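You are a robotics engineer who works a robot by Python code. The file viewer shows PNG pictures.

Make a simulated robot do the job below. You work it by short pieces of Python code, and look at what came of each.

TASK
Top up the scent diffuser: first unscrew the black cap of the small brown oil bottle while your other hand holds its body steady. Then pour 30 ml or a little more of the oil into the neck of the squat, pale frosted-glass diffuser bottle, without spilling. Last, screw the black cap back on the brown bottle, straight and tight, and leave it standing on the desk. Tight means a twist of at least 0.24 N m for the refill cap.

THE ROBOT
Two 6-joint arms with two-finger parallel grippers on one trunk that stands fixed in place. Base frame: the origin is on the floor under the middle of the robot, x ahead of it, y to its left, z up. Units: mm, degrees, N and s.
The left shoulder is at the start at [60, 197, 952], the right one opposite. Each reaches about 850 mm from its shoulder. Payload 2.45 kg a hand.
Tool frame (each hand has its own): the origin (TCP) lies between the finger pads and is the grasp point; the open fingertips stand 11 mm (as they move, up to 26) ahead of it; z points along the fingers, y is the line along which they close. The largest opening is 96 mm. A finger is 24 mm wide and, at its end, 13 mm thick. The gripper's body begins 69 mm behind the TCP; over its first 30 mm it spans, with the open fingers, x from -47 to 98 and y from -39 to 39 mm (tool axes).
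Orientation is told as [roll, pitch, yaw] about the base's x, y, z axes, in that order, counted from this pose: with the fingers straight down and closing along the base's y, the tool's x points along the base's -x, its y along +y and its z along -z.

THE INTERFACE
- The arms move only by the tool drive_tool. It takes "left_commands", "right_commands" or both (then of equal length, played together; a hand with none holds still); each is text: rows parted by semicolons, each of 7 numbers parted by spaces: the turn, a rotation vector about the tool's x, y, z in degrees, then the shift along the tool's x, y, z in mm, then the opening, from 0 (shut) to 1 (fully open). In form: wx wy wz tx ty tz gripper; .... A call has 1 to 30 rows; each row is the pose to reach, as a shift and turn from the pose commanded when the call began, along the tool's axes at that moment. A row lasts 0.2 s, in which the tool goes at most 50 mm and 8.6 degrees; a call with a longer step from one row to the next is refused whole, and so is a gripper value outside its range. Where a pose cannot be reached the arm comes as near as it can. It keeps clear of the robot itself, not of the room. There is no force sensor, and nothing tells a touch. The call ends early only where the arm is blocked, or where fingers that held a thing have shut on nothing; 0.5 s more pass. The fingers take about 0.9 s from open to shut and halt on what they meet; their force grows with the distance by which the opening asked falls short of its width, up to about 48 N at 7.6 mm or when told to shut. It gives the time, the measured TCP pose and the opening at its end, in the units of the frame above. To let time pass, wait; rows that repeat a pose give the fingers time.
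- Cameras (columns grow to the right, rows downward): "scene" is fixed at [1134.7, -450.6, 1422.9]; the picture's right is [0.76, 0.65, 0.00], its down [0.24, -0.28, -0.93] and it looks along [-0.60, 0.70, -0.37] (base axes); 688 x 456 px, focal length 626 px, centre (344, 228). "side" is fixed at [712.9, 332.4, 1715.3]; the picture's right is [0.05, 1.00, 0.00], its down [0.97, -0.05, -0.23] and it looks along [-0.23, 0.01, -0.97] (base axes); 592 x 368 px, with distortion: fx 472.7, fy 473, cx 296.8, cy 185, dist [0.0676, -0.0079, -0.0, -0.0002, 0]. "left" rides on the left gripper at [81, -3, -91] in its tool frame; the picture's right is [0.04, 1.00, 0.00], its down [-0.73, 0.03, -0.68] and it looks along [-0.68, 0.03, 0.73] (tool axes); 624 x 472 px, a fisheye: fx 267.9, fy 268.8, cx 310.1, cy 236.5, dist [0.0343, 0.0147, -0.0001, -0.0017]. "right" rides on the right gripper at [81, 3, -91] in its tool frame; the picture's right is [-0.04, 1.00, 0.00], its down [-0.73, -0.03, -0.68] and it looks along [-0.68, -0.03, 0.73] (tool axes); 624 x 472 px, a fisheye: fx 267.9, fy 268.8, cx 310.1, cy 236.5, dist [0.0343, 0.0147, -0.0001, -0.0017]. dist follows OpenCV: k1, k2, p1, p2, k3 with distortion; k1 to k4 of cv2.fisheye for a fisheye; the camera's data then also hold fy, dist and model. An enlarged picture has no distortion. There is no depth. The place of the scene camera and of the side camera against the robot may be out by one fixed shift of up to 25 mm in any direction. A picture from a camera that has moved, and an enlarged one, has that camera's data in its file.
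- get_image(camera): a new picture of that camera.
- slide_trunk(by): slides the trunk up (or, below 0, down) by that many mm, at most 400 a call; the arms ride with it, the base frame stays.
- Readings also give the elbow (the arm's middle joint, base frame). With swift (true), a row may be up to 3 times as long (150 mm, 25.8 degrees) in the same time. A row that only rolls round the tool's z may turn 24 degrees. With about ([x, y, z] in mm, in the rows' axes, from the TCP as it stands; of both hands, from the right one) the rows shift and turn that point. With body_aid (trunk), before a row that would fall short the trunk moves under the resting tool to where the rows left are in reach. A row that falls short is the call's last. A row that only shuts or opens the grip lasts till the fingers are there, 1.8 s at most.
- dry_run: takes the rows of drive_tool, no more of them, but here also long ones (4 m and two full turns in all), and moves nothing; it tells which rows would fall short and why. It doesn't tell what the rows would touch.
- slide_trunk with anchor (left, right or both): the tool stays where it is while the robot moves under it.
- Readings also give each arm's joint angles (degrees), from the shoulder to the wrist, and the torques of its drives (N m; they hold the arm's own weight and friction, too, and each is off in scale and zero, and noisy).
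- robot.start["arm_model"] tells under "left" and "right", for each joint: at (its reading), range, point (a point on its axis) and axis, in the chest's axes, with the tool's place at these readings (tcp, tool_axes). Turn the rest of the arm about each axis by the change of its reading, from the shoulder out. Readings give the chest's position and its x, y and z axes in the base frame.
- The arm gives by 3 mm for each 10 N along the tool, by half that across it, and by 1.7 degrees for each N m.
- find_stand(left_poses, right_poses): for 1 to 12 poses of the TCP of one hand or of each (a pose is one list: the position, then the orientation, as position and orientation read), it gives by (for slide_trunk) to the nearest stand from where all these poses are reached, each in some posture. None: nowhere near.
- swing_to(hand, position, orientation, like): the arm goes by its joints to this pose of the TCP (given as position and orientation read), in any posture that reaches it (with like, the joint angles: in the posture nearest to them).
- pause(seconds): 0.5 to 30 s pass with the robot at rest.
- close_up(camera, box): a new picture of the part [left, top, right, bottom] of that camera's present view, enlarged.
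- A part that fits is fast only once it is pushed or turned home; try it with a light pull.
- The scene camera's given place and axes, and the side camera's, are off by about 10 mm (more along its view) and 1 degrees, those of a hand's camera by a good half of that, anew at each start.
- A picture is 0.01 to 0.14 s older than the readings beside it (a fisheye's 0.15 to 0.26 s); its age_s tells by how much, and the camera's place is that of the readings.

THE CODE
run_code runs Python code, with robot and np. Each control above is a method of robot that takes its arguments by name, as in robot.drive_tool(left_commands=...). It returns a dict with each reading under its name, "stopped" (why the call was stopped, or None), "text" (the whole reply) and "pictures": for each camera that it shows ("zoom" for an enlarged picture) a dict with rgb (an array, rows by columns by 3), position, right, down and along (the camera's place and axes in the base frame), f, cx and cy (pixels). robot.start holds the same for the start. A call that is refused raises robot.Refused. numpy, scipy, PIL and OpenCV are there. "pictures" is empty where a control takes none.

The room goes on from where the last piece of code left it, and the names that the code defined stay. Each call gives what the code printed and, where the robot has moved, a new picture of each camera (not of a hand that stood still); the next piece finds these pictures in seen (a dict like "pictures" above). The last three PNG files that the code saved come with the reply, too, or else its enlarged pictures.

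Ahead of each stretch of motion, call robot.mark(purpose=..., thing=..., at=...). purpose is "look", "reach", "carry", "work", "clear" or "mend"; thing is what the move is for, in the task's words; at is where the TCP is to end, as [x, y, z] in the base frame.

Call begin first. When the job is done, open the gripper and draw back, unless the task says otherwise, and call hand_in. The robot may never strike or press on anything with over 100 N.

Request:
begin()

```text
The code runs in /workdir/runs/start0.
t: 0.0
left_position: [425.4, 465.4, 1057.4]
left_orientation: [-0.1, 0.0, 0.1]
left_gripper_width: 96.0
left_joint angles: [20.9, 14.0, 0.0, 66.1, -18.7, 92.3, -22.9]
left_joint torques: [-4.0, -13.02, -0.73, -7.32, -0.14, -0.17, -0.01]
left_elbow: [169.6, 345.9, 1234.6]
right_position: [436.1, 43.2, 1138.3]
right_orientation: [0.0, 0.0, 0.0]
right_gripper_width: 96.2
right_joint angles: [-44.2, 40.7, 0.0, 42.1, -15.2, 110.8, 40.4]
right_joint torques: [-4.7, -12.4, -0.65, -4.56, -0.04, -0.07, 0.08]
right_elbow: [236.5, -114.8, 1230.3]
trunk travel left (down, up): [-427.0, 163.0]
chest position: [-0.9, 0.2, 951.8]
chest axes: [[1.0, 0.0004, -0.0005], [-0.0004, 1.0, 0.0], [0.0005, 0.0, 1.0]]
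at 0 s; pictures: scene, right, left, side
```

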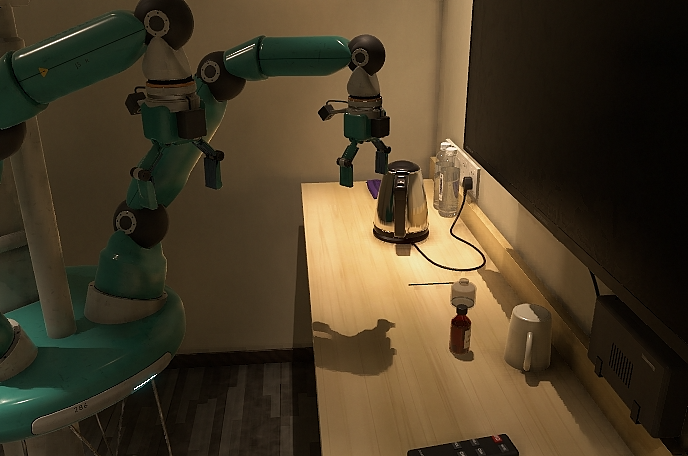

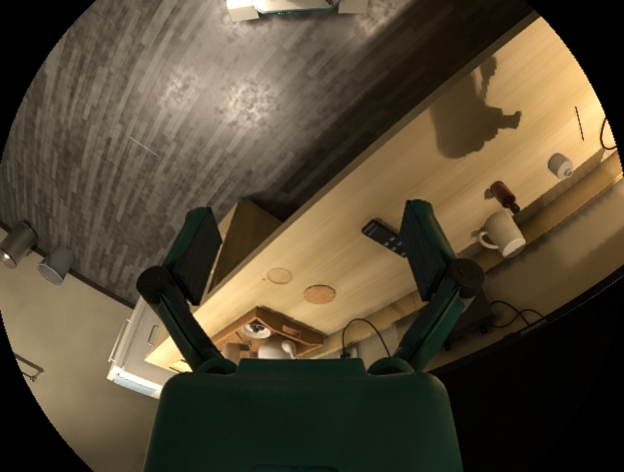

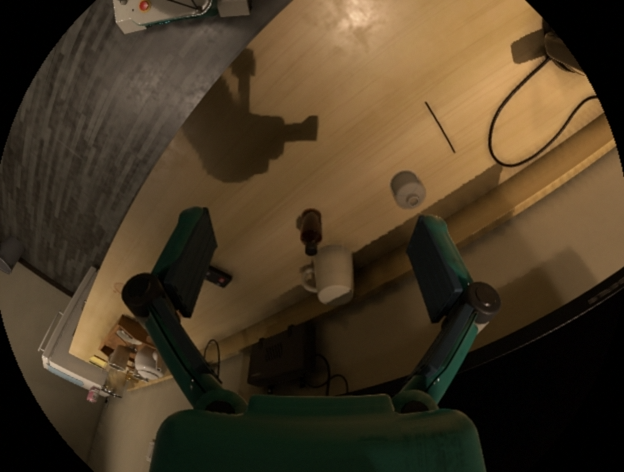

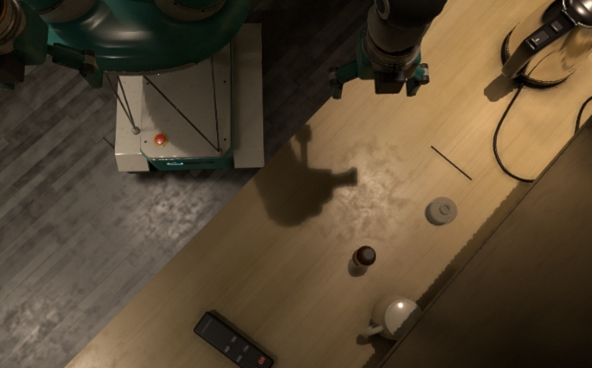

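```python
import json
from PIL import Image
print(robot.start.keys())
print(robot.start['arm_model'])
for k,v in robot.start['pictures'].items():
    print(k,{a:(b if a!='rgb' else b.shape) for a,b in v.items()})
a=robot.close_up(camera='scene',box=[420,260,570,380])
b=robot.close_up(camera='side',box=[330,170,490,300])
c=robot.close_up(camera='left',box=[280,150,440,300])
for r in (a,b,c):
    print(r['text'])
    print({a:(b if a!='rgb' else b.shape) for a,b in r['pictures']['zoom'].items()})
```

```text
dict_keys(['stopped', 'text', 't', 'left_position', 'left_orientation', 'left_gripper_width', 'left_joint angles', 'left_joint torques', 'left_elbow', 'right_position', 'right_orientation', 'right_gripper_width', 'right_joint angles', 'right_joint torques', 'right_elbow', 'trunk travel left (down, up)', 'chest position', 'chest axes', 'pictures', 'arm_model'])
{'left': {'at': [20.9, 13.97, 0.0, 66.15, -18.7, 92.33, -22.89], 'range': [[-129.0, 129.0], [-84.0, 118.0], [0.0, 0.0], [2.0, 147.0], [-164.0, 164.0], [-115.0, 115.0], [-172.0, 172.0]], 'point': [[59.6, 142.9, -147.0], [59.5, 197.2, 1.5], [82.1, 238.7, 90.1], [167.0, 344.2, 284.6], [245.3, 389.7, 322.0], [423.8, 465.1, 330.0], [423.8, 465.1, 260.0]], 'axis': [[-0.0005, 0.3429, 0.9394], [-0.3565, 0.8776, -0.3205], [0.0, 0.0, 0.0], [-0.3565, 0.8776, -0.3205], [-0.9203, -0.389, -0.0413], [-0.3893, 0.9211, -0.0002], [-0.0006, -0.0001, 1.0]], 'slides': [False, False, False, False, False, False, False], 'tcp': [423.9, 465.1, 108.4], 'tool_axes': [[-1.0, -0.0004, -0.0006], [-0.0004, 1.0, 0.0001], [0.0006, 0.0001, -1.0]]}, 'right': {'at': [-44.17, 40.74, 0.0, 42.07, -15.23, 110.77, 40.42], 'range': [[-129.0, 129.0], [-84.0, 118.0], [0.0, 0.0], [2.0, 147.0], [-164.0, 164.0], [-115.0, 115.0], [-172.0, 172.0]], 'point': [[59.6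, -143.0, -147.0], [59.5, -197.2, 1.5], [106.5, -180.4, 88.7], [235.4, -115.7, 276.8], [297.1, -75.3, 341.2], [435.1, 42.3, 410.0], [435.1, 42.3, 340.0]], 'axis': [[0.0005, 0.3429, -0.9394], [-0.6969, 0.6738, 0.2456], [0.0, 0.0, 0.0], [-0.6969, 0.6738, 0.2456], [0.7115, 0.6064, 0.355], [-0.6487, 0.761, 0.0001], [0.0003, 0.0003, -1.0]], 'slides': [False, False, False, False, False, False, False], 'tcp': [435.1, 42.4, 188.4], 'tool_axes': [[-1.0, -0.0005, -0.0003], [-0.0005, 1.0, 0.0003], [0.0003, 0.0003, -1.0]]}}
scene {'position': array([1134.7, -450.6, 1422.9]), 'right': array([0.7593, 0.6507, 0.    ]), 'down': array([ 0.2439, -0.2845, -0.9271]), 'along': array([-0.6033,  0.704 , -0.3747]), 'f': 626.4, 'cx': 344.0, 'cy': 228.0, 'age_s': 0.084, 'rgb': (456, 688, 3)}
right {'position': array([ 354. ,   46.6, 1226.1]), 'right': array([ 0.0394,  0.9992, -0.0011]), 'down': array([ 0.7338, -0.0281,  0.6788]), 'along': array([ 0.6783, -0.0275, -0.7343]), 'f': 267.9, 'cx': 310.1, 'cy': 236.5, 'fy': 268.8, 'dist': array([ 0.0343,  0.0147, -0.0001, -0.0017]), 'model': 'fisheye', 'age_s': 0.19, 'rgb': (472, 624, 3)}
left {'position': array([ 343.4,  463.2, 1147.7]), 'right': array([-4.200e-02,  9.991e-01,  1.000e-04]), 'down': array([0.7339, 0.0308, 0.6786]), 'along': array([ 0.6779,  0.0286, -0.7345]), 'f': 267.9, 'cx': 310.1, 'cy': 236.5, 'fy': 268.8, 'dist': array([ 0.0343,  0.0147, -0.0001, -0.0017]), 'model': 'fisheye', 'age_s': 0.216, 'rgb': (472, 624, 3)}
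side {'position': array([ 712.9,  332.4, 1715.3]), 'right': array([0.0488, 0.9988, 0.    ]), 'down': array([ 0.9729, -0.0476, -0.2263]), 'along': array([-0.226 ,  0.011 , -0.9741]), 'f': 472.7, 'cx': 296.8, 'cy': 185.0, 'fy': 473.0, 'dist': array([ 0.0676, -0.0079, -0.    , -0.0002,  0.    ]), 'model': 'radial', 'age_s': 0.085, 'rgb': (368, 592, 3)}
3.80 times; it has an f, cx and cy of its own
{'position': array([1134.7, -450.6, 1422.9]), 'right': array([0.7593, 0.6507, 0.    ]), 'down': array([ 0.2439, -0.2845, -0.9271]), 'along': array([-0.6033,  0.704 , -0.3747]), 'f': 2380.4, 'cx': -229.8, 'cy': -121.6, 'age_s': 0.084, 'rgb': (456, 688, 3)}
2.88 times; it has an f, cx and cy of its own
{'position': array([ 712.9,  332.4, 1715.3]), 'right': array([0.0488, 0.9988, 0.    ]), 'down': array([ 0.9729, -0.0476, -0.2263]), 'along': array([-0.226 ,  0.011 , -0.9741]), 'f': 1363.1, 'cx': -27.4, 'cy': 43.2, 'age_s': 0.085, 'rgb': (373, 592, 3)}
3.55 times; it has an f, cx and cy of its own
{'position': array([ 343.4,  463.2, 1147.7]), 'right': array([-4.200e-02,  9.991e-01,  1.000e-04]), 'down': array([0.7339, 0.0308, 0.6786]), 'along': array([ 0.6779,  0.0286, -0.7345]), 'f': 951.6, 'cx': 110.6, 'cy': 359.2, 'age_s': 0.216, 'rgb': (624, 624, 3)}
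at 0 s; pictures: 002_zoom.png, 003_zoom.png, 004_zoom.png
```

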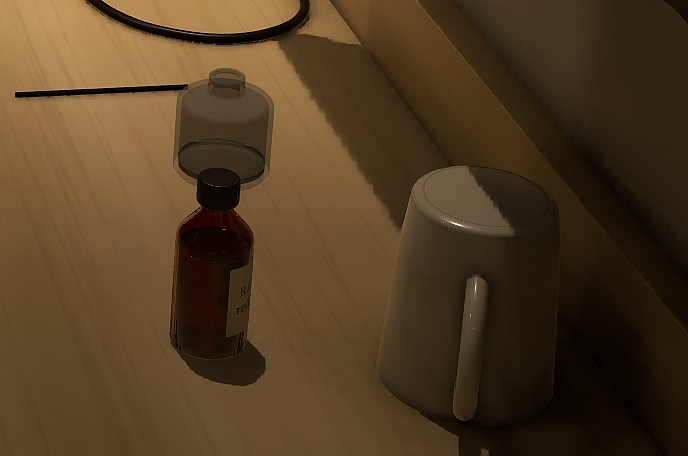

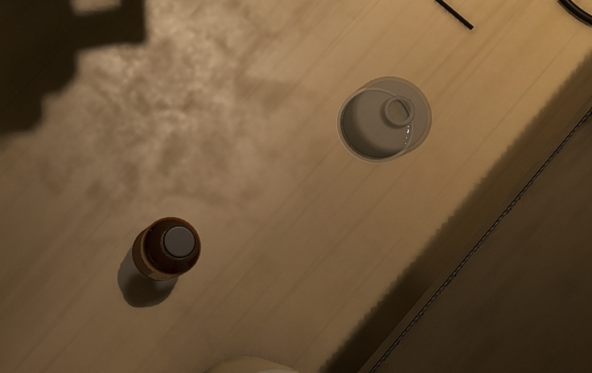

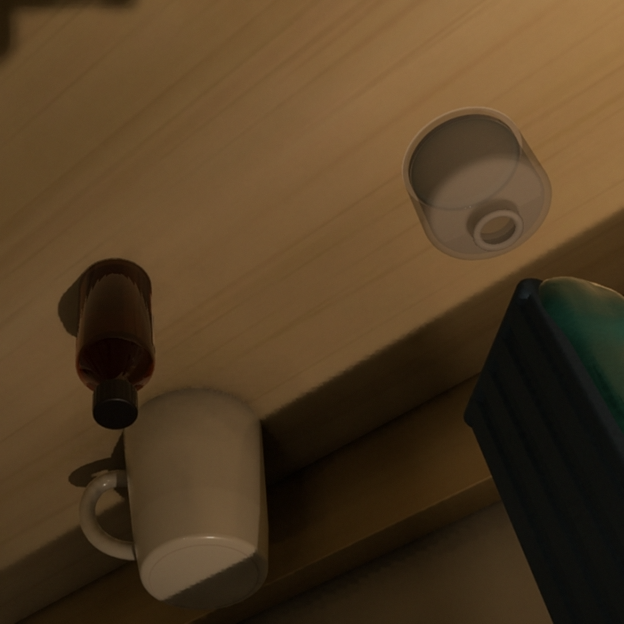

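```python
import cv2
from scipy.spatial.transform import Rotation as Rot
def ray(p,u,v):
    f=p['f'];fy=p.get('fy',f)
    if 'dist' in p:
        K=np.array([[f,0,p['cx']],[0,fy,p['cy']],[0,0,1.]])
        pt=np.array([[[u,v]]],float)
        if p['model']=='fisheye': x,y=cv2.fisheye.undistortPoints(pt,K,np.array(p['dist'],float))[0,0]
        else: x,y=cv2.undistortPoints(pt,K,np.array(p['dist'],float))[0,0]
    else: x,y=(u-p['cx'])/f,(v-p['cy'])/fy
    d=x*np.array(p['right'])+y*np.array(p['down'])+np.array(p['along'])
    return np.array(p['position'],float),d/np.linalg.norm(d)
def proj(p,P):
    P=np.atleast_2d(P)-p['position']
    c=np.stack([P@p['right'],P@p['down'],P@p['along']],1)
    f=p['f'];fy=p.get('fy',f)
    K=np.array([[f,0,p['cx']],[0,fy,p['cy']],[0,0,1.]])
    if 'dist' in p:
        if p['model']=='fisheye': return cv2.fisheye.projectPoints(c[None].astype(float),np.zeros(3),np.zeros(3),K,np.array(p['dist'],float))[0][0]
        return cv2.projectPoints(c.astype(float),np.zeros(3),np.zeros(3),K,np.array(p['dist'],float))[0][:,0]
    return np.stack([f*c[:,0]/c[:,2]+p['cx'],fy*c[:,1]/c[:,2]+p['cy']],1)
def tri(rays):
    A=np.zeros((3,3));b=np.zeros(3)
    for o,d in rays:
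        M=np.eye(3)-np.outer(d,d);A+=M;b+=M@o
    P=np.linalg.solve(A,b)
    return P,[round(float(np.linalg.norm(np.cross(P-o,d))),1) for o,d in rays]
def onz(p,u,v,z):
    o,d=ray(p,u,v);return o+d*(z-o[2])/d[2]
def zoom(cam,box,name=None,gain=1.0,gamma=1.0,scale=1):
    p=robot.close_up(camera=cam,box=[int(x) for x in box])['pictures']['zoom']
    if name: save(p,name,gain,gamma,scale)
    return p
def save(p,name,gain=1.0,gamma=1.0,scale=1):
    im=p['rgb'] if isinstance(p,dict) else p
    im=(np.clip((im/255.*gain),0,1)**gamma*255).astype(np.uint8)
    if scale!=1: im=cv2.resize(im,None,fx=scale,fy=scale,interpolation=cv2.INTER_CUBIC)
    Image.fromarray(im).save(name)
np.set_printoptions(precision=2,suppress=True)
S0=robot.start['pictures']
za,zb,zc=[r['pictures']['zoom'] for r in (a,b,c)]
print('cap top',tri([ray(za,218.5,177),ray(zb,179,241),ray(zc,115,411)]))
print('diff neck',tri([ray(za,227,76),ray(zb,398.5,110),ray(zc,498,229)]))
print('diff base',tri([ray(za,221,165),ray(zb,375,125),ray(zc,465,163)]))
z1=zoom('scene',[425,270,500,360],'z1.png',1.5,0.7,2)
z2=zoom('side',[410,185,470,240],'z2.png',1.3,0.8,2)
z3=zoom('right',[480,140,590,230],'z3.png',1.0,0.8)
```

```text
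cap top (array([642.2 , 469.82, 854.33]), [6.7, 6.4, 8.2])
diff neck (array([559.56, 624.14, 824.54]), [7.8, 6.0, 6.6])
diff base (array([560.75, 624.95, 769.18]), [8.9, 5.7, 8.3])
at 0 s; pictures: z1.png, z2.png, z3.png
```

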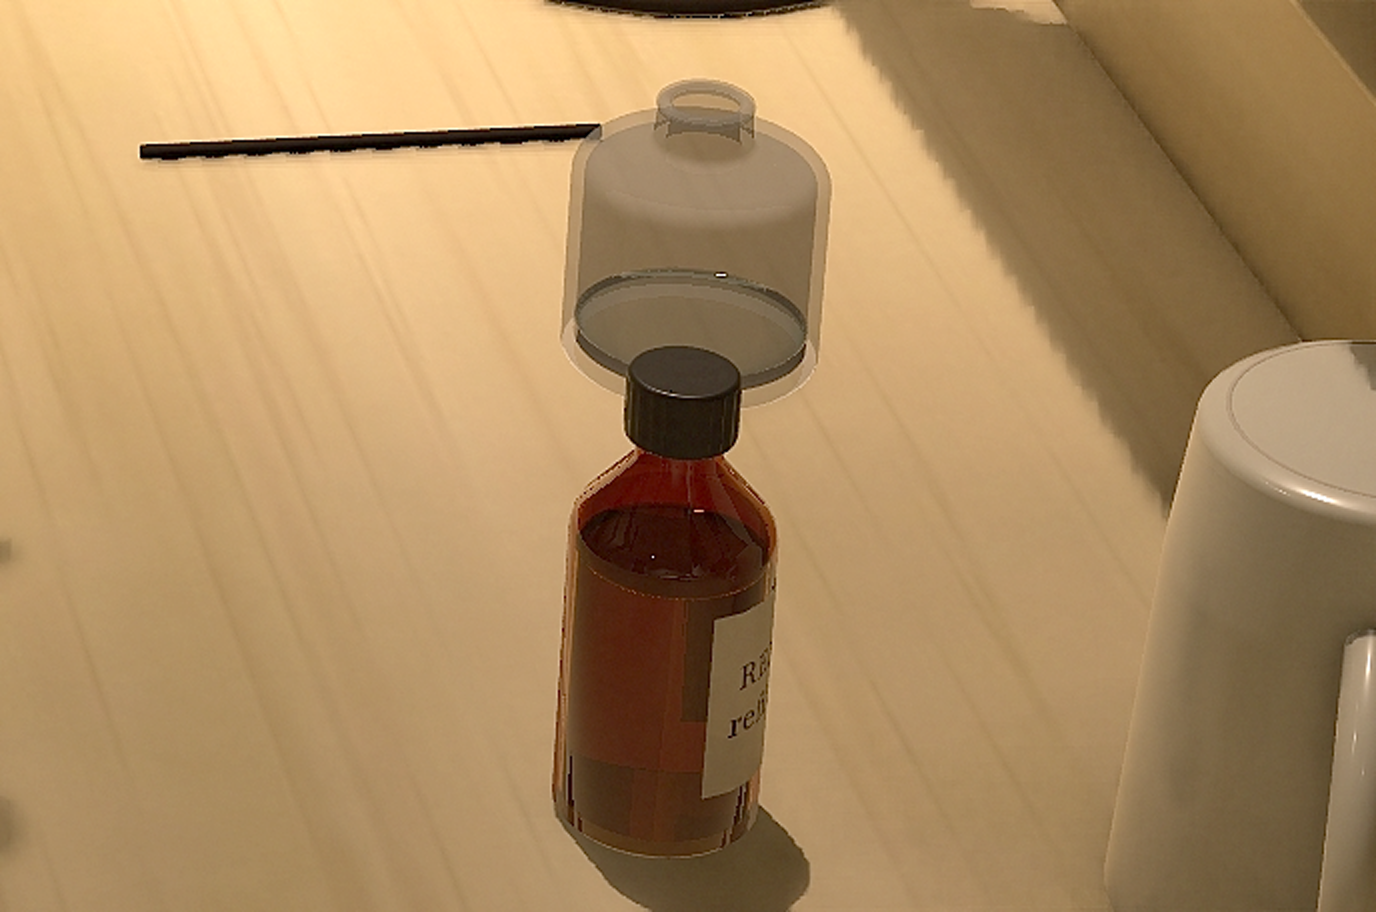

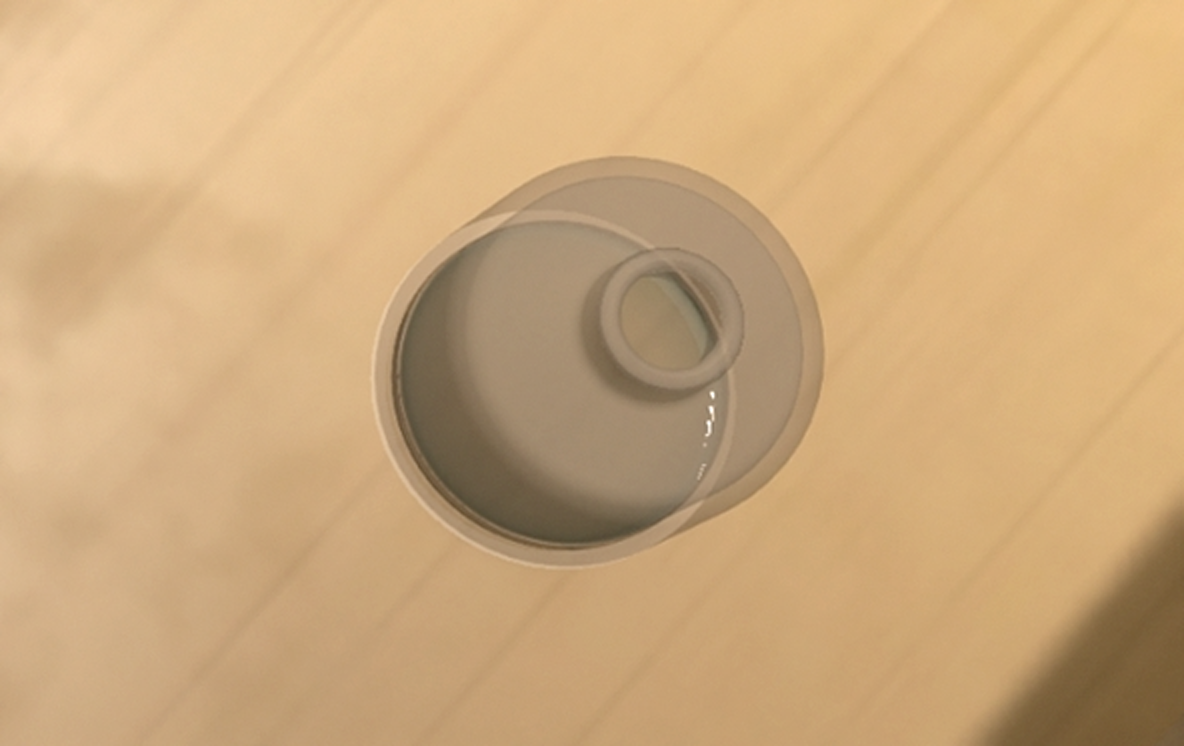

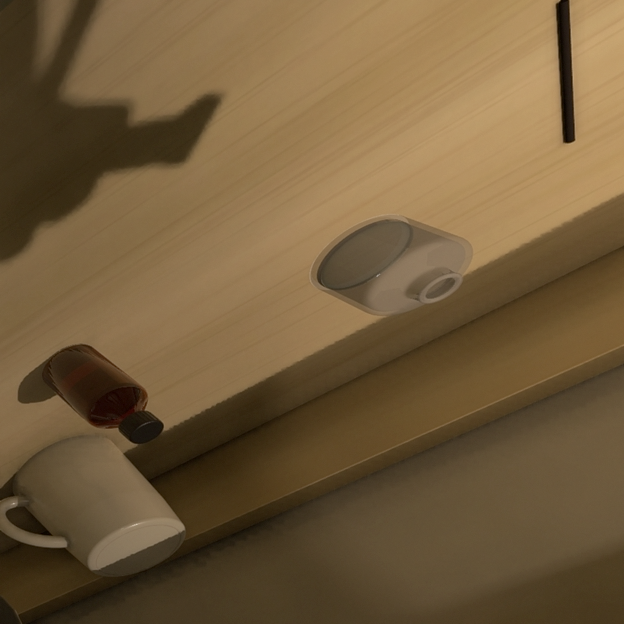

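```python
print('cap',tri([ray(zc,115,411),ray(z3,147,431)]))
print('neck',tri([ray(zc,498,229),ray(z3,440.5,288)]))
for nm,(u,v) in dict(e1=(330,100),e2=(65,368),stick1=(432,147),stick2=(471,179),kettle=(545,50),cord=(495,145),remote=(235,342),mug=(392,318),back1=(430,300),back2=(520,205)).items():
    print(nm,onz(S0['side'],u,v,757))
g1=zoom('scene',[300,25,420,195],'g1.png',1.5,0.6,2)
g2=zoom('scene',[100,0,250,215],'g2.png',1.5,0.6,2)
g3=zoom('side',[315,0,450,110],'g3.png',1.5,0.6,2)
```

```text
cap (array([651.73, 477.77, 843.61]), [3.2, 3.2])
neck (array([569.92, 638.81, 808.06]), [3.0, 3.0])
e1 [305.38 424.29 757.  ]
e2 [ 819.75 -106.33  757.  ]
stick1 [422.37 631.98 757.  ]
stick2 [495.43 703.89 757.  ]
kettle [215.68 897.88 757.  ]
cord [424.86 762.77 757.  ]
remote [793.25 209.81 757.  ]
mug [763.91 514.73 757.  ]
back1 [733.47 591.87 757.  ]
back2 [554.36 794.3  757.  ]
at 0 s; pictures: g1.png, g2.png, g3.png
```

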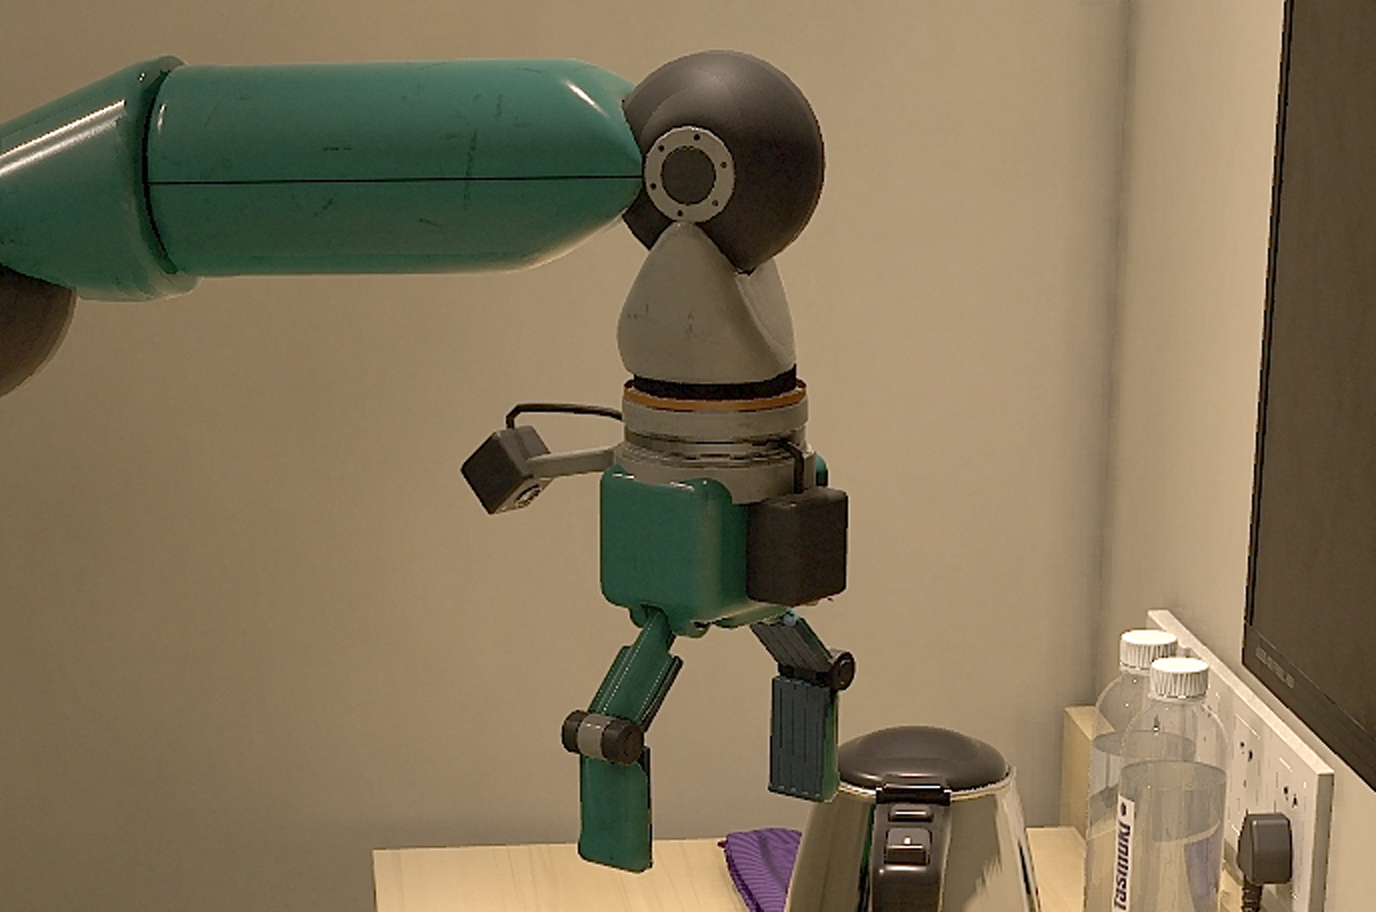

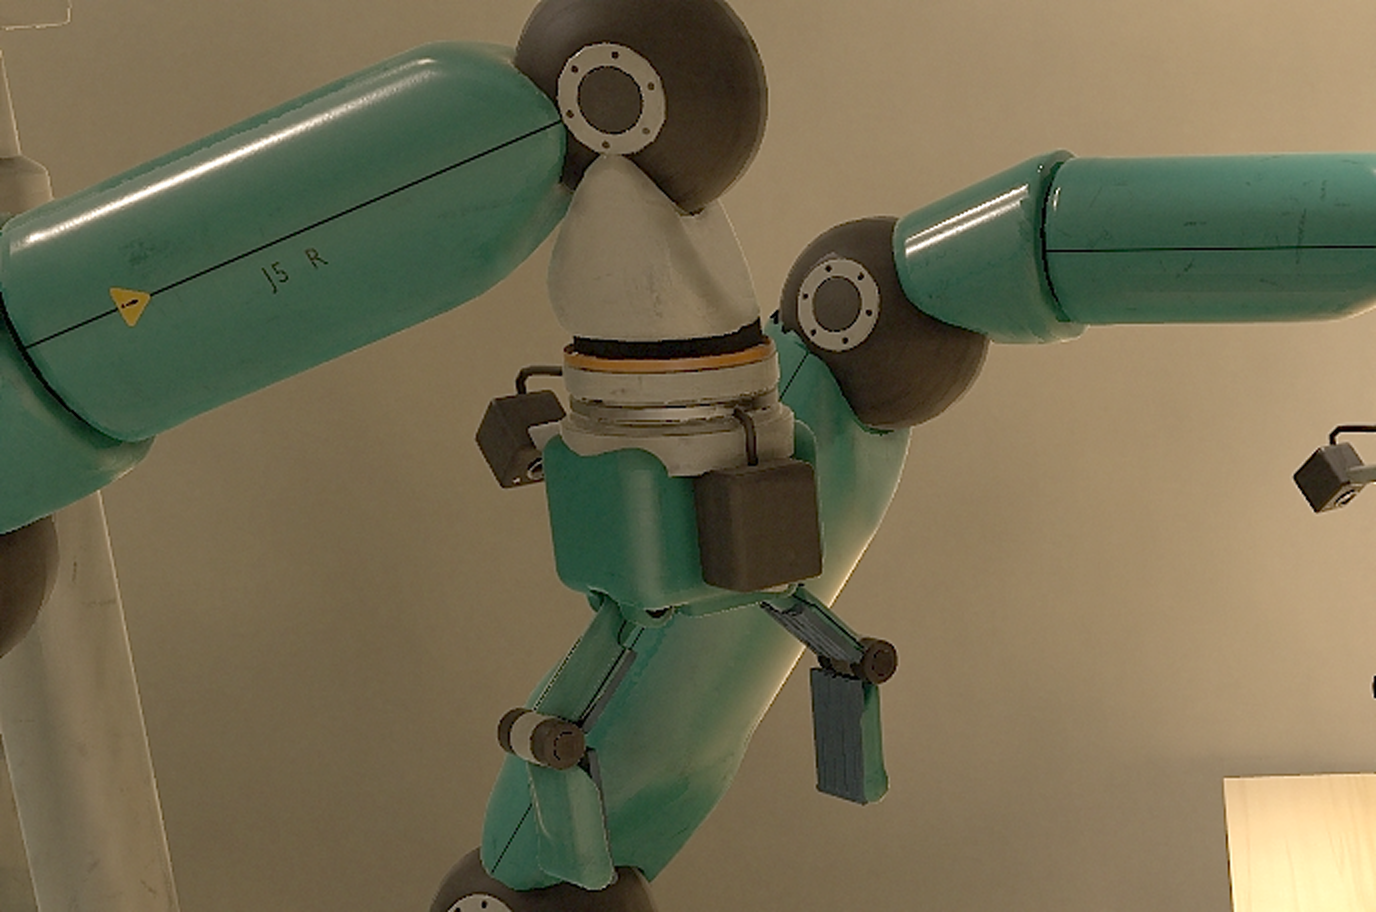

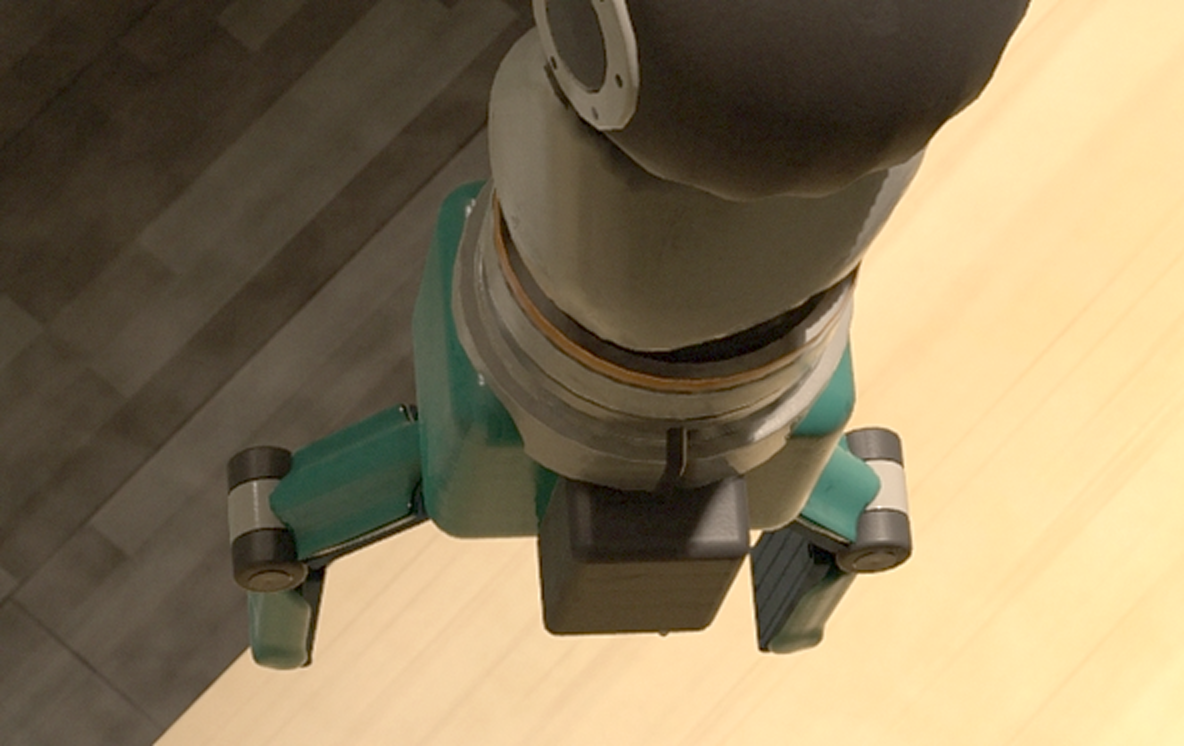

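```python
from scipy.optimize import least_squares
AM=robot.start['arm_model']
R0=np.diag([-1.,1,-1])
def ori2R(o): return Rot.from_euler('xyz',o,degrees=True).as_matrix()@R0
def R2ori(R): return Rot.from_matrix(R@R0.T).as_euler('xyz',degrees=True)
def rv(axis,deg): return Rot.from_rotvec(np.radians(deg)*np.array(axis,float)/np.linalg.norm(axis)).as_matrix()
CH=np.array(robot.start['chest position'])
IDX=[0,1,3,4,5,6]
def fk(h,q,chest=None,allp=False):
    m=AM[h];chest=CH if chest is None else chest
    R=np.eye(3);t=np.zeros(3);pts=[]
    for k,i in enumerate(IDX):
        p=np.array(m['point'][i]);pts.append(R@p+t+chest)
        Ri=rv(m['axis'][i],q[k]-m['at'][i])
        t=t+R@(p-Ri@p);R=R@Ri
    P=R@np.array(m['tcp'])+t+chest;RR=R@np.array(m['tool_axes']).T
    return (P,RR,pts) if allp else (P,RR)
def ik(h,P,R,q0,chest=None,bounded=False):
    rg=np.array(AM[h]['range'])[IDX]
    def f(q):
        p,r=fk(h,q,chest);return np.r_[p-P,np.degrees(Rot.from_matrix(r@R.T).as_rotvec())*3]
    s=least_squares(f,np.clip(q0,rg[:,0]+.1,rg[:,1]-.1),bounds=(rg[:,0],rg[:,1])) if bounded else least_squares(f,q0,method='lm')
    return s.x,float(np.linalg.norm(s.fun))
def sideR(yaw,pitch=0):
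    z=np.array([np.cos(np.radians(yaw))*np.cos(np.radians(pitch)),np.sin(np.radians(yaw))*np.cos(np.radians(pitch)),-np.sin(np.radians(pitch))])
    y=np.array([np.sin(np.radians(yaw)),-np.cos(np.radians(yaw)),0]);x=np.cross(y,z)
    return np.stack([x,y,z],1)
print(sideR(0,10))
def Q(r,h): return np.array(r[h+'_joint angles'])[IDX]
qL0=Q(robot.start,'left');qR0=Q(robot.start,'right')
print(fk('left',qL0)[0])
for dz in (0,-100,-200):
  print('trunk',dz)
  for yaw in (-20,-10,0,10,20,30,40,50):
    out=[]
    for seed in ([25,30,110,0,-50,170],[25,30,110,160,50,0]):
        q,e=ik('left',np.array([645,472,795]),sideR(yaw,8),seed,CH+[0,0,dz]);q=(q+180)%360-180;out.append(q.round(0))
    print(yaw,*out)
```

```text
[[ 0.17  0.    0.98]
 [ 0.   -1.    0.  ]
 [ 0.98  0.   -0.17]]
[ 423.3   465.43 1060.22]
trunk 0
-20 [  44.   55.   76.  -81.  -59. -150.] [44. 55. 76. 99. 59. 30.]
-10 [  42.   52.   87.  -64.  -55. -163.] [ 42.  52.  87. 116.  55.  17.]
0 [  39.   50.   94.  -46.  -55. -175.] [ 39.  50.  94. 134.  55.   5.]
10 [ 36.  50.  99. -28. -58. 174.] [ 36.  50.  99. 152.  58.  -6.]
20 [ 31.  51. 102. -11. -62. 166.] [ 31.  51. 102. 169.  62. -14.]
30 [ 27.  52. 102.   5. -66. 161.] [  27.   52.  102. -175.   66.  -19.]
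40 [ 22.  54.  99.  20. -70. 156.] [  22.   54.   99. -160.   70.  -24.]
50 [ 18.  57.  94.  33. -73. 152.] [  18.   57.   94. -147.   73.  -28.]
trunk -100
-20 [  42.   42.   81.  -84.  -56. -141.] [42. 42. 81. 96. 56. 39.]
-10 [  39.   39.   91.  -67.  -50. -154.] [ 39.  39.  91. 113.  50.  26.]
0 [  36.   37.   99.  -47.  -48. -169.] [ 36.  37.  99. 133.  48.  11.]
10 [ 32.  36. 104. -27. -49. 177.] [ 32.  36. 104. 153.  49.  -3.]
20 [ 27.  36. 106.  -8. -52. 166.] [ 27.  36. 106. 173.  52. -14.]
30 [ 23.  38. 106.  10. -57. 157.] [  23.   38.  106. -170.   57.  -23.]
40 [ 18.  41. 104.  26. -62. 150.] [  18.   41.  104. -154.   62.  -30.]
50 [ 14.  44.  99.  39. -68. 144.] [  14.   44.   99. -141.   68.  -36.]
trunk -200
-20 [  39.   32.   80.  -91.  -52. -127.] [39. 32. 80. 89. 52. 53.]
-10 [  36.   28.   90.  -75.  -43. -140.] [ 36.  28.  90. 105.  43.  40.]
0 [  32.   25.   97.  -54.  -37. -157.] [ 32.  25.  97. 126.  37.  23.]
10 [  28.   24.  102.  -28.  -36. -178.] [ 28.  24. 102. 152.  36.   2.]
20 [ 23.  24. 105.  -3. -39. 163.] [ 23.  24. 105. 177.  39. -17.]
30 [ 18.  26. 105.  18. -45. 149.] [  18.   26.  105. -162.   45.  -31.]
40 [ 14.  29. 103.  35. -53. 139.] [  14.   29.  103. -145.   53.  -41.]
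50 [ 10.  33.  98.  48. -61. 133.] [  10.   33.   98. -132.   61.  -47.]
at 0 s; pictures: none, as the robot has not moved
```

```python
fl=zoom('left',[150,120,490,380],'fl.png',2.0,0.55,2)
fr=zoom('right',[150,120,490,380],'fr.png',2.0,0.55,2)
for p in (fl,fr): print(p['f'],p['cx'],p['cy'],p['rgb'].shape)
def pose(r,h): return np.array(r[h+'_position'],float),ori2R(r[h+'_orientation'])
for h,p in (('left',fl),('right',fr)):
    P,R=pose(robot.start,h)
    print(h,R.T@(p['position']-P),R.T@p['right'],R.T@p['down'],R.T@p['along'])
    print(2*proj(p,[P+R@np.array([x,y,11]) for x in (12,-12) for y in (-48,48)]))
```

```text
390.2 288.2 282.9 (624, 624, 3)
390.2 288.2 282.9 (624, 624, 3)
left [ 82.    -2.21 -90.3 ] [ 0.04  1.   -0.  ] [-0.73  0.03 -0.68] [-0.68  0.03  0.73]
[[260.77 444.98]
 [874.95 464.89]
 [292.8  559.82]
 [834.74 575.15]]
right [ 82.1   3.4 -87.8] [-0.04  1.    0.  ] [-0.73 -0.03 -0.68] [-0.68 -0.03  0.73]
[[264.99 474.72]
 [887.81 454.99]
 [307.13 585.22]
 [855.76 570.03]]
at 0 s; pictures: fl.png, fr.png
```

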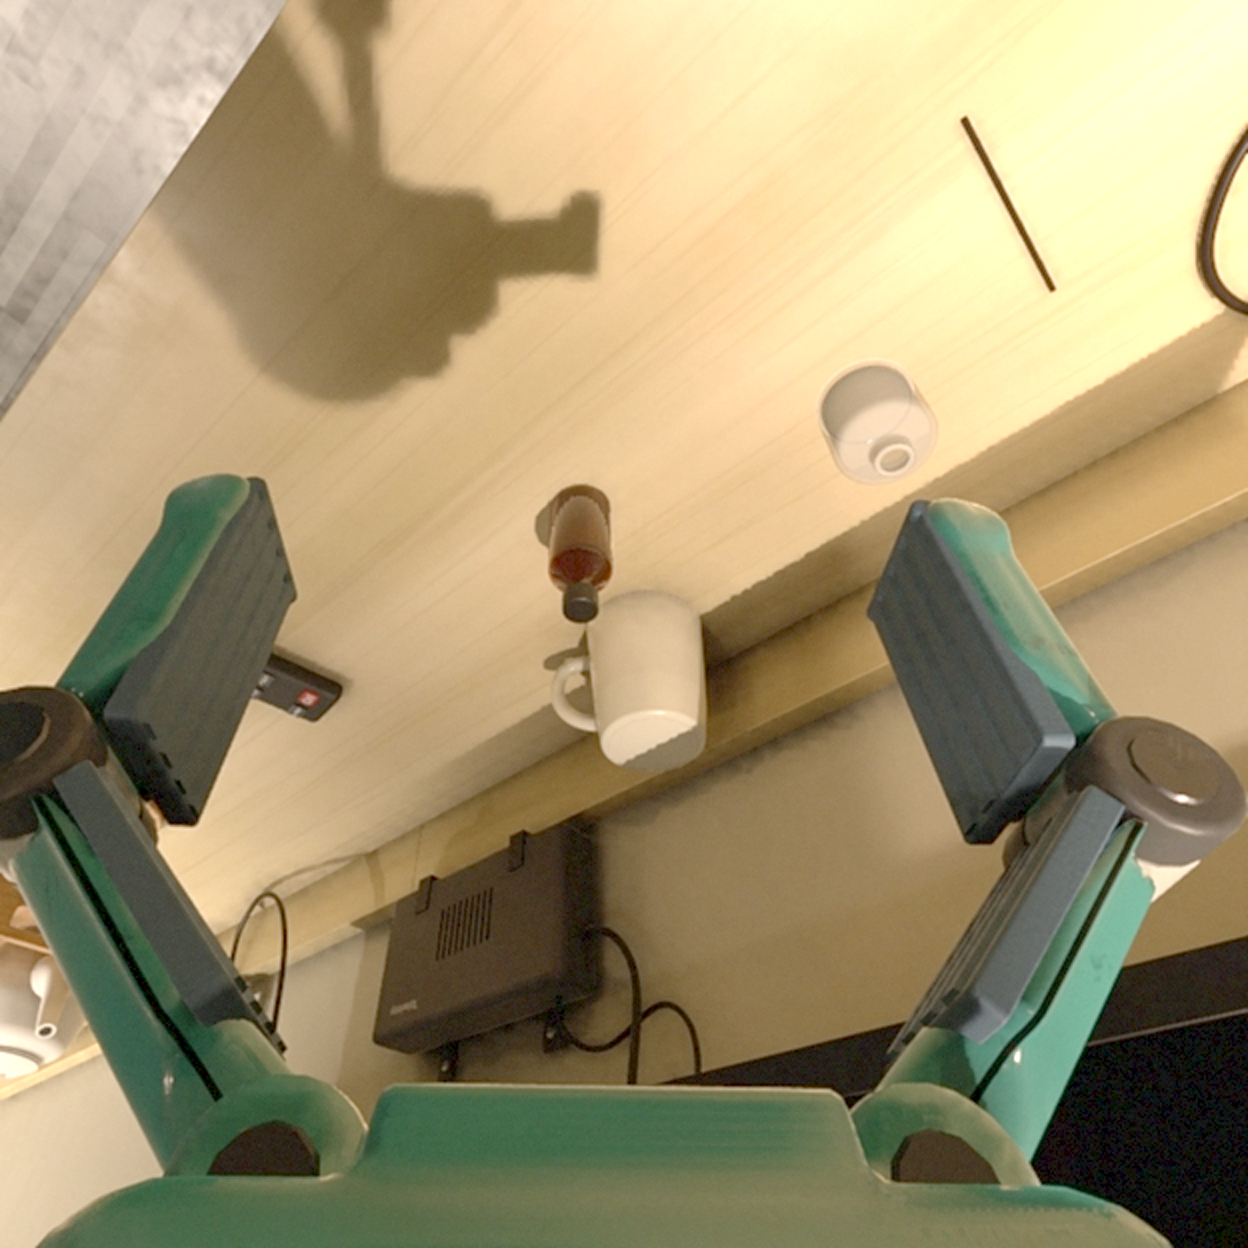

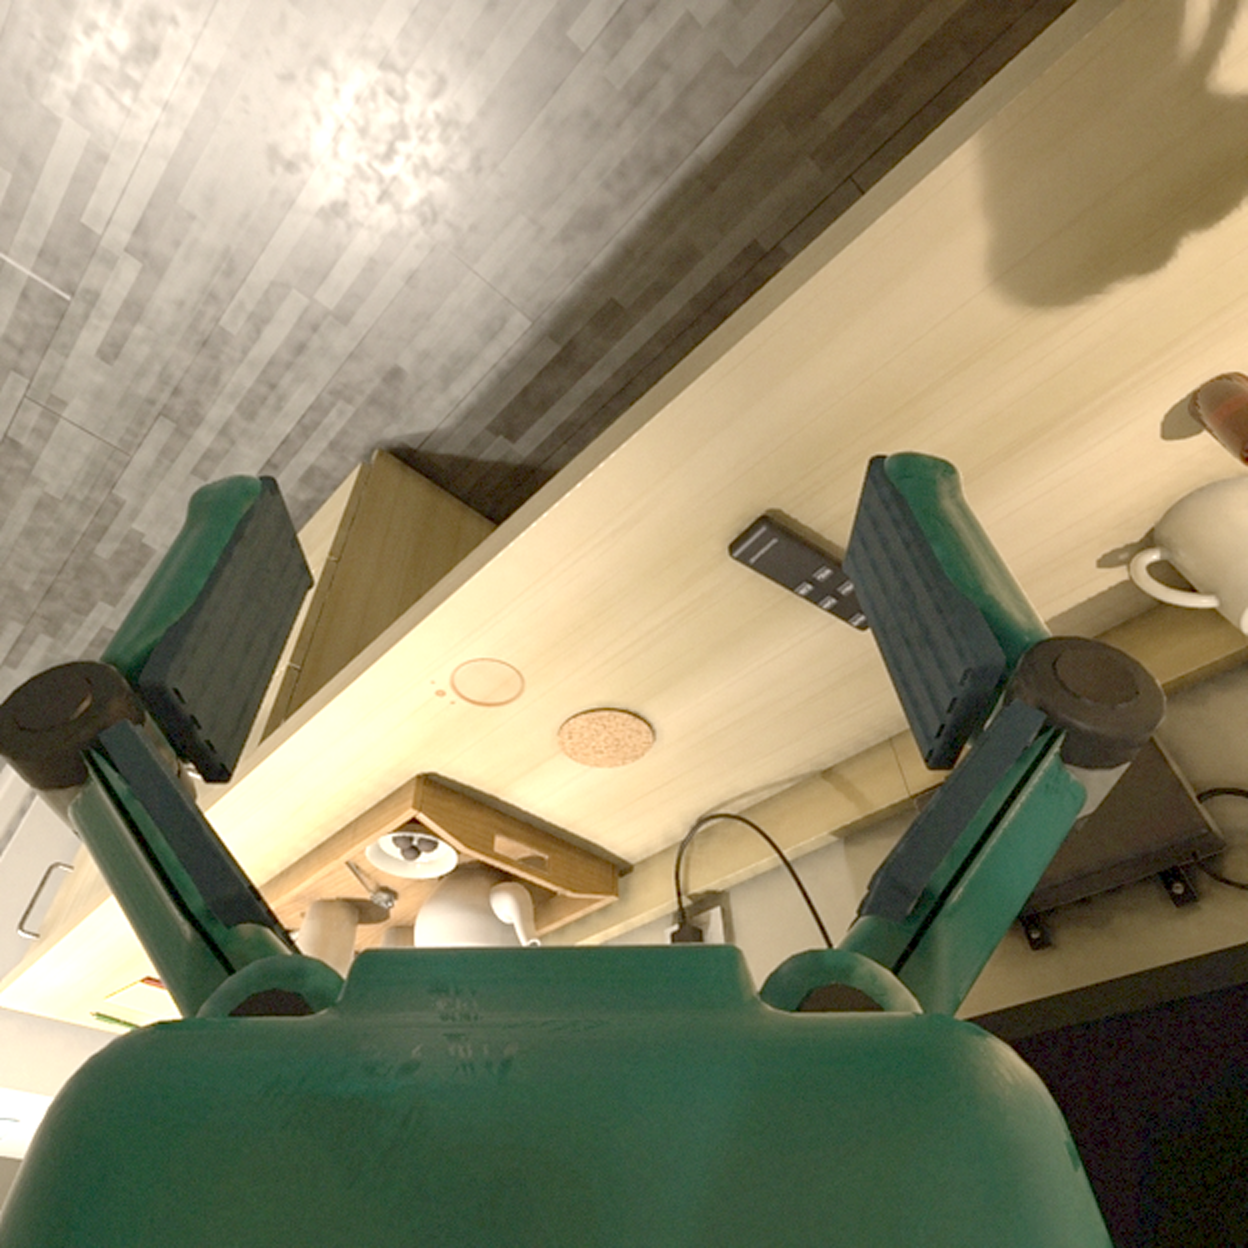

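```python
def crop(cam,P,pic=None,half=50,up=3):
    pic=pic or robot.get_image(camera=cam)['pictures'][cam]
    u,v=proj(pic,P)[0] if len(P)==3 else P
    H,W=pic['rgb'].shape[:2]
    if not(0<=u<W and 0<=v<H): return None
    w,h=W/12,H/12
    box=[max(0,u-w),max(0,v-h),min(W,u+w),min(H,v+h)]
    z=zoom(cam,box)
    o,d=ray(pic,u,v);uu,vv=proj(z,o+d*500)[0]
    x0,y0=int(round(uu-half)),int(round(vv-half))
    M=np.array([[up,0,-x0*up],[0,up,-y0*up]],float)
    im=cv2.warpAffine(z['rgb'],M,(int(2*half*up),int(2*half*up)),flags=cv2.INTER_CUBIC)
    q=dict(z);q.update(rgb=im,f=z['f']*up,cx=(z['cx']-x0)*up,cy=(z['cy']-y0)*up,cam=cam)
    return q
def montage(cs,name,ncol=4):
    s=cs[0]['rgb'].shape[0];n=len(cs);M=np.zeros((s*((n+ncol-1)//ncol),s*ncol,3),np.uint8)
    out=[]
    for i,c in enumerate(cs):
        im=c['rgb'].astype(float);im=(np.clip(im/max(20,np.percentile(im,99.5)),0,1)**0.7*255).astype(np.uint8)
        x,y=(i%ncol)*s,(i//ncol)*s;M[y:y+s,x:x+s]=im
        q=dict(c);q['cx']=c['cx']+x;q['cy']=c['cy']+y;out.append(q)
    Image.fromarray(M).save(name);return out
L={'stickA':dict(scene=(409,285),side=(432,147),left=(426,102),right=(576,107)),
   'stickB':dict(scene=(453,283),side=(471,179),left=(454,152),right=(583,140)),
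   'neck':dict(scene=(464,280),side=(445,208),left=(413,200),right=(568,172)),
   'cap':dict(scene=(462,307),side=(368,254),left=(311,251),right=(516,209))}
m1=montage([crop(c,L[k][c],S0[c]) for k in L for c in ('scene','side','left','right')],'m1.png')
m2=montage([crop(c,uv,S0[c]) for c,uv in [('scene',(500,439)),('side',(262,360)),('left',(223,280)),('side',(160,139)),('left',(144,6)),('side',(120,170)),('left',(125,31)),('right',(233,20)),('side',(263,166)),('left',(247,14)),('right',(366,12)),('right',(392,243)),('side',(238,348)),('scene',(470,445))]],'m2.png')
```

```text
at 0 s; pictures: m1.png, m2.png
```

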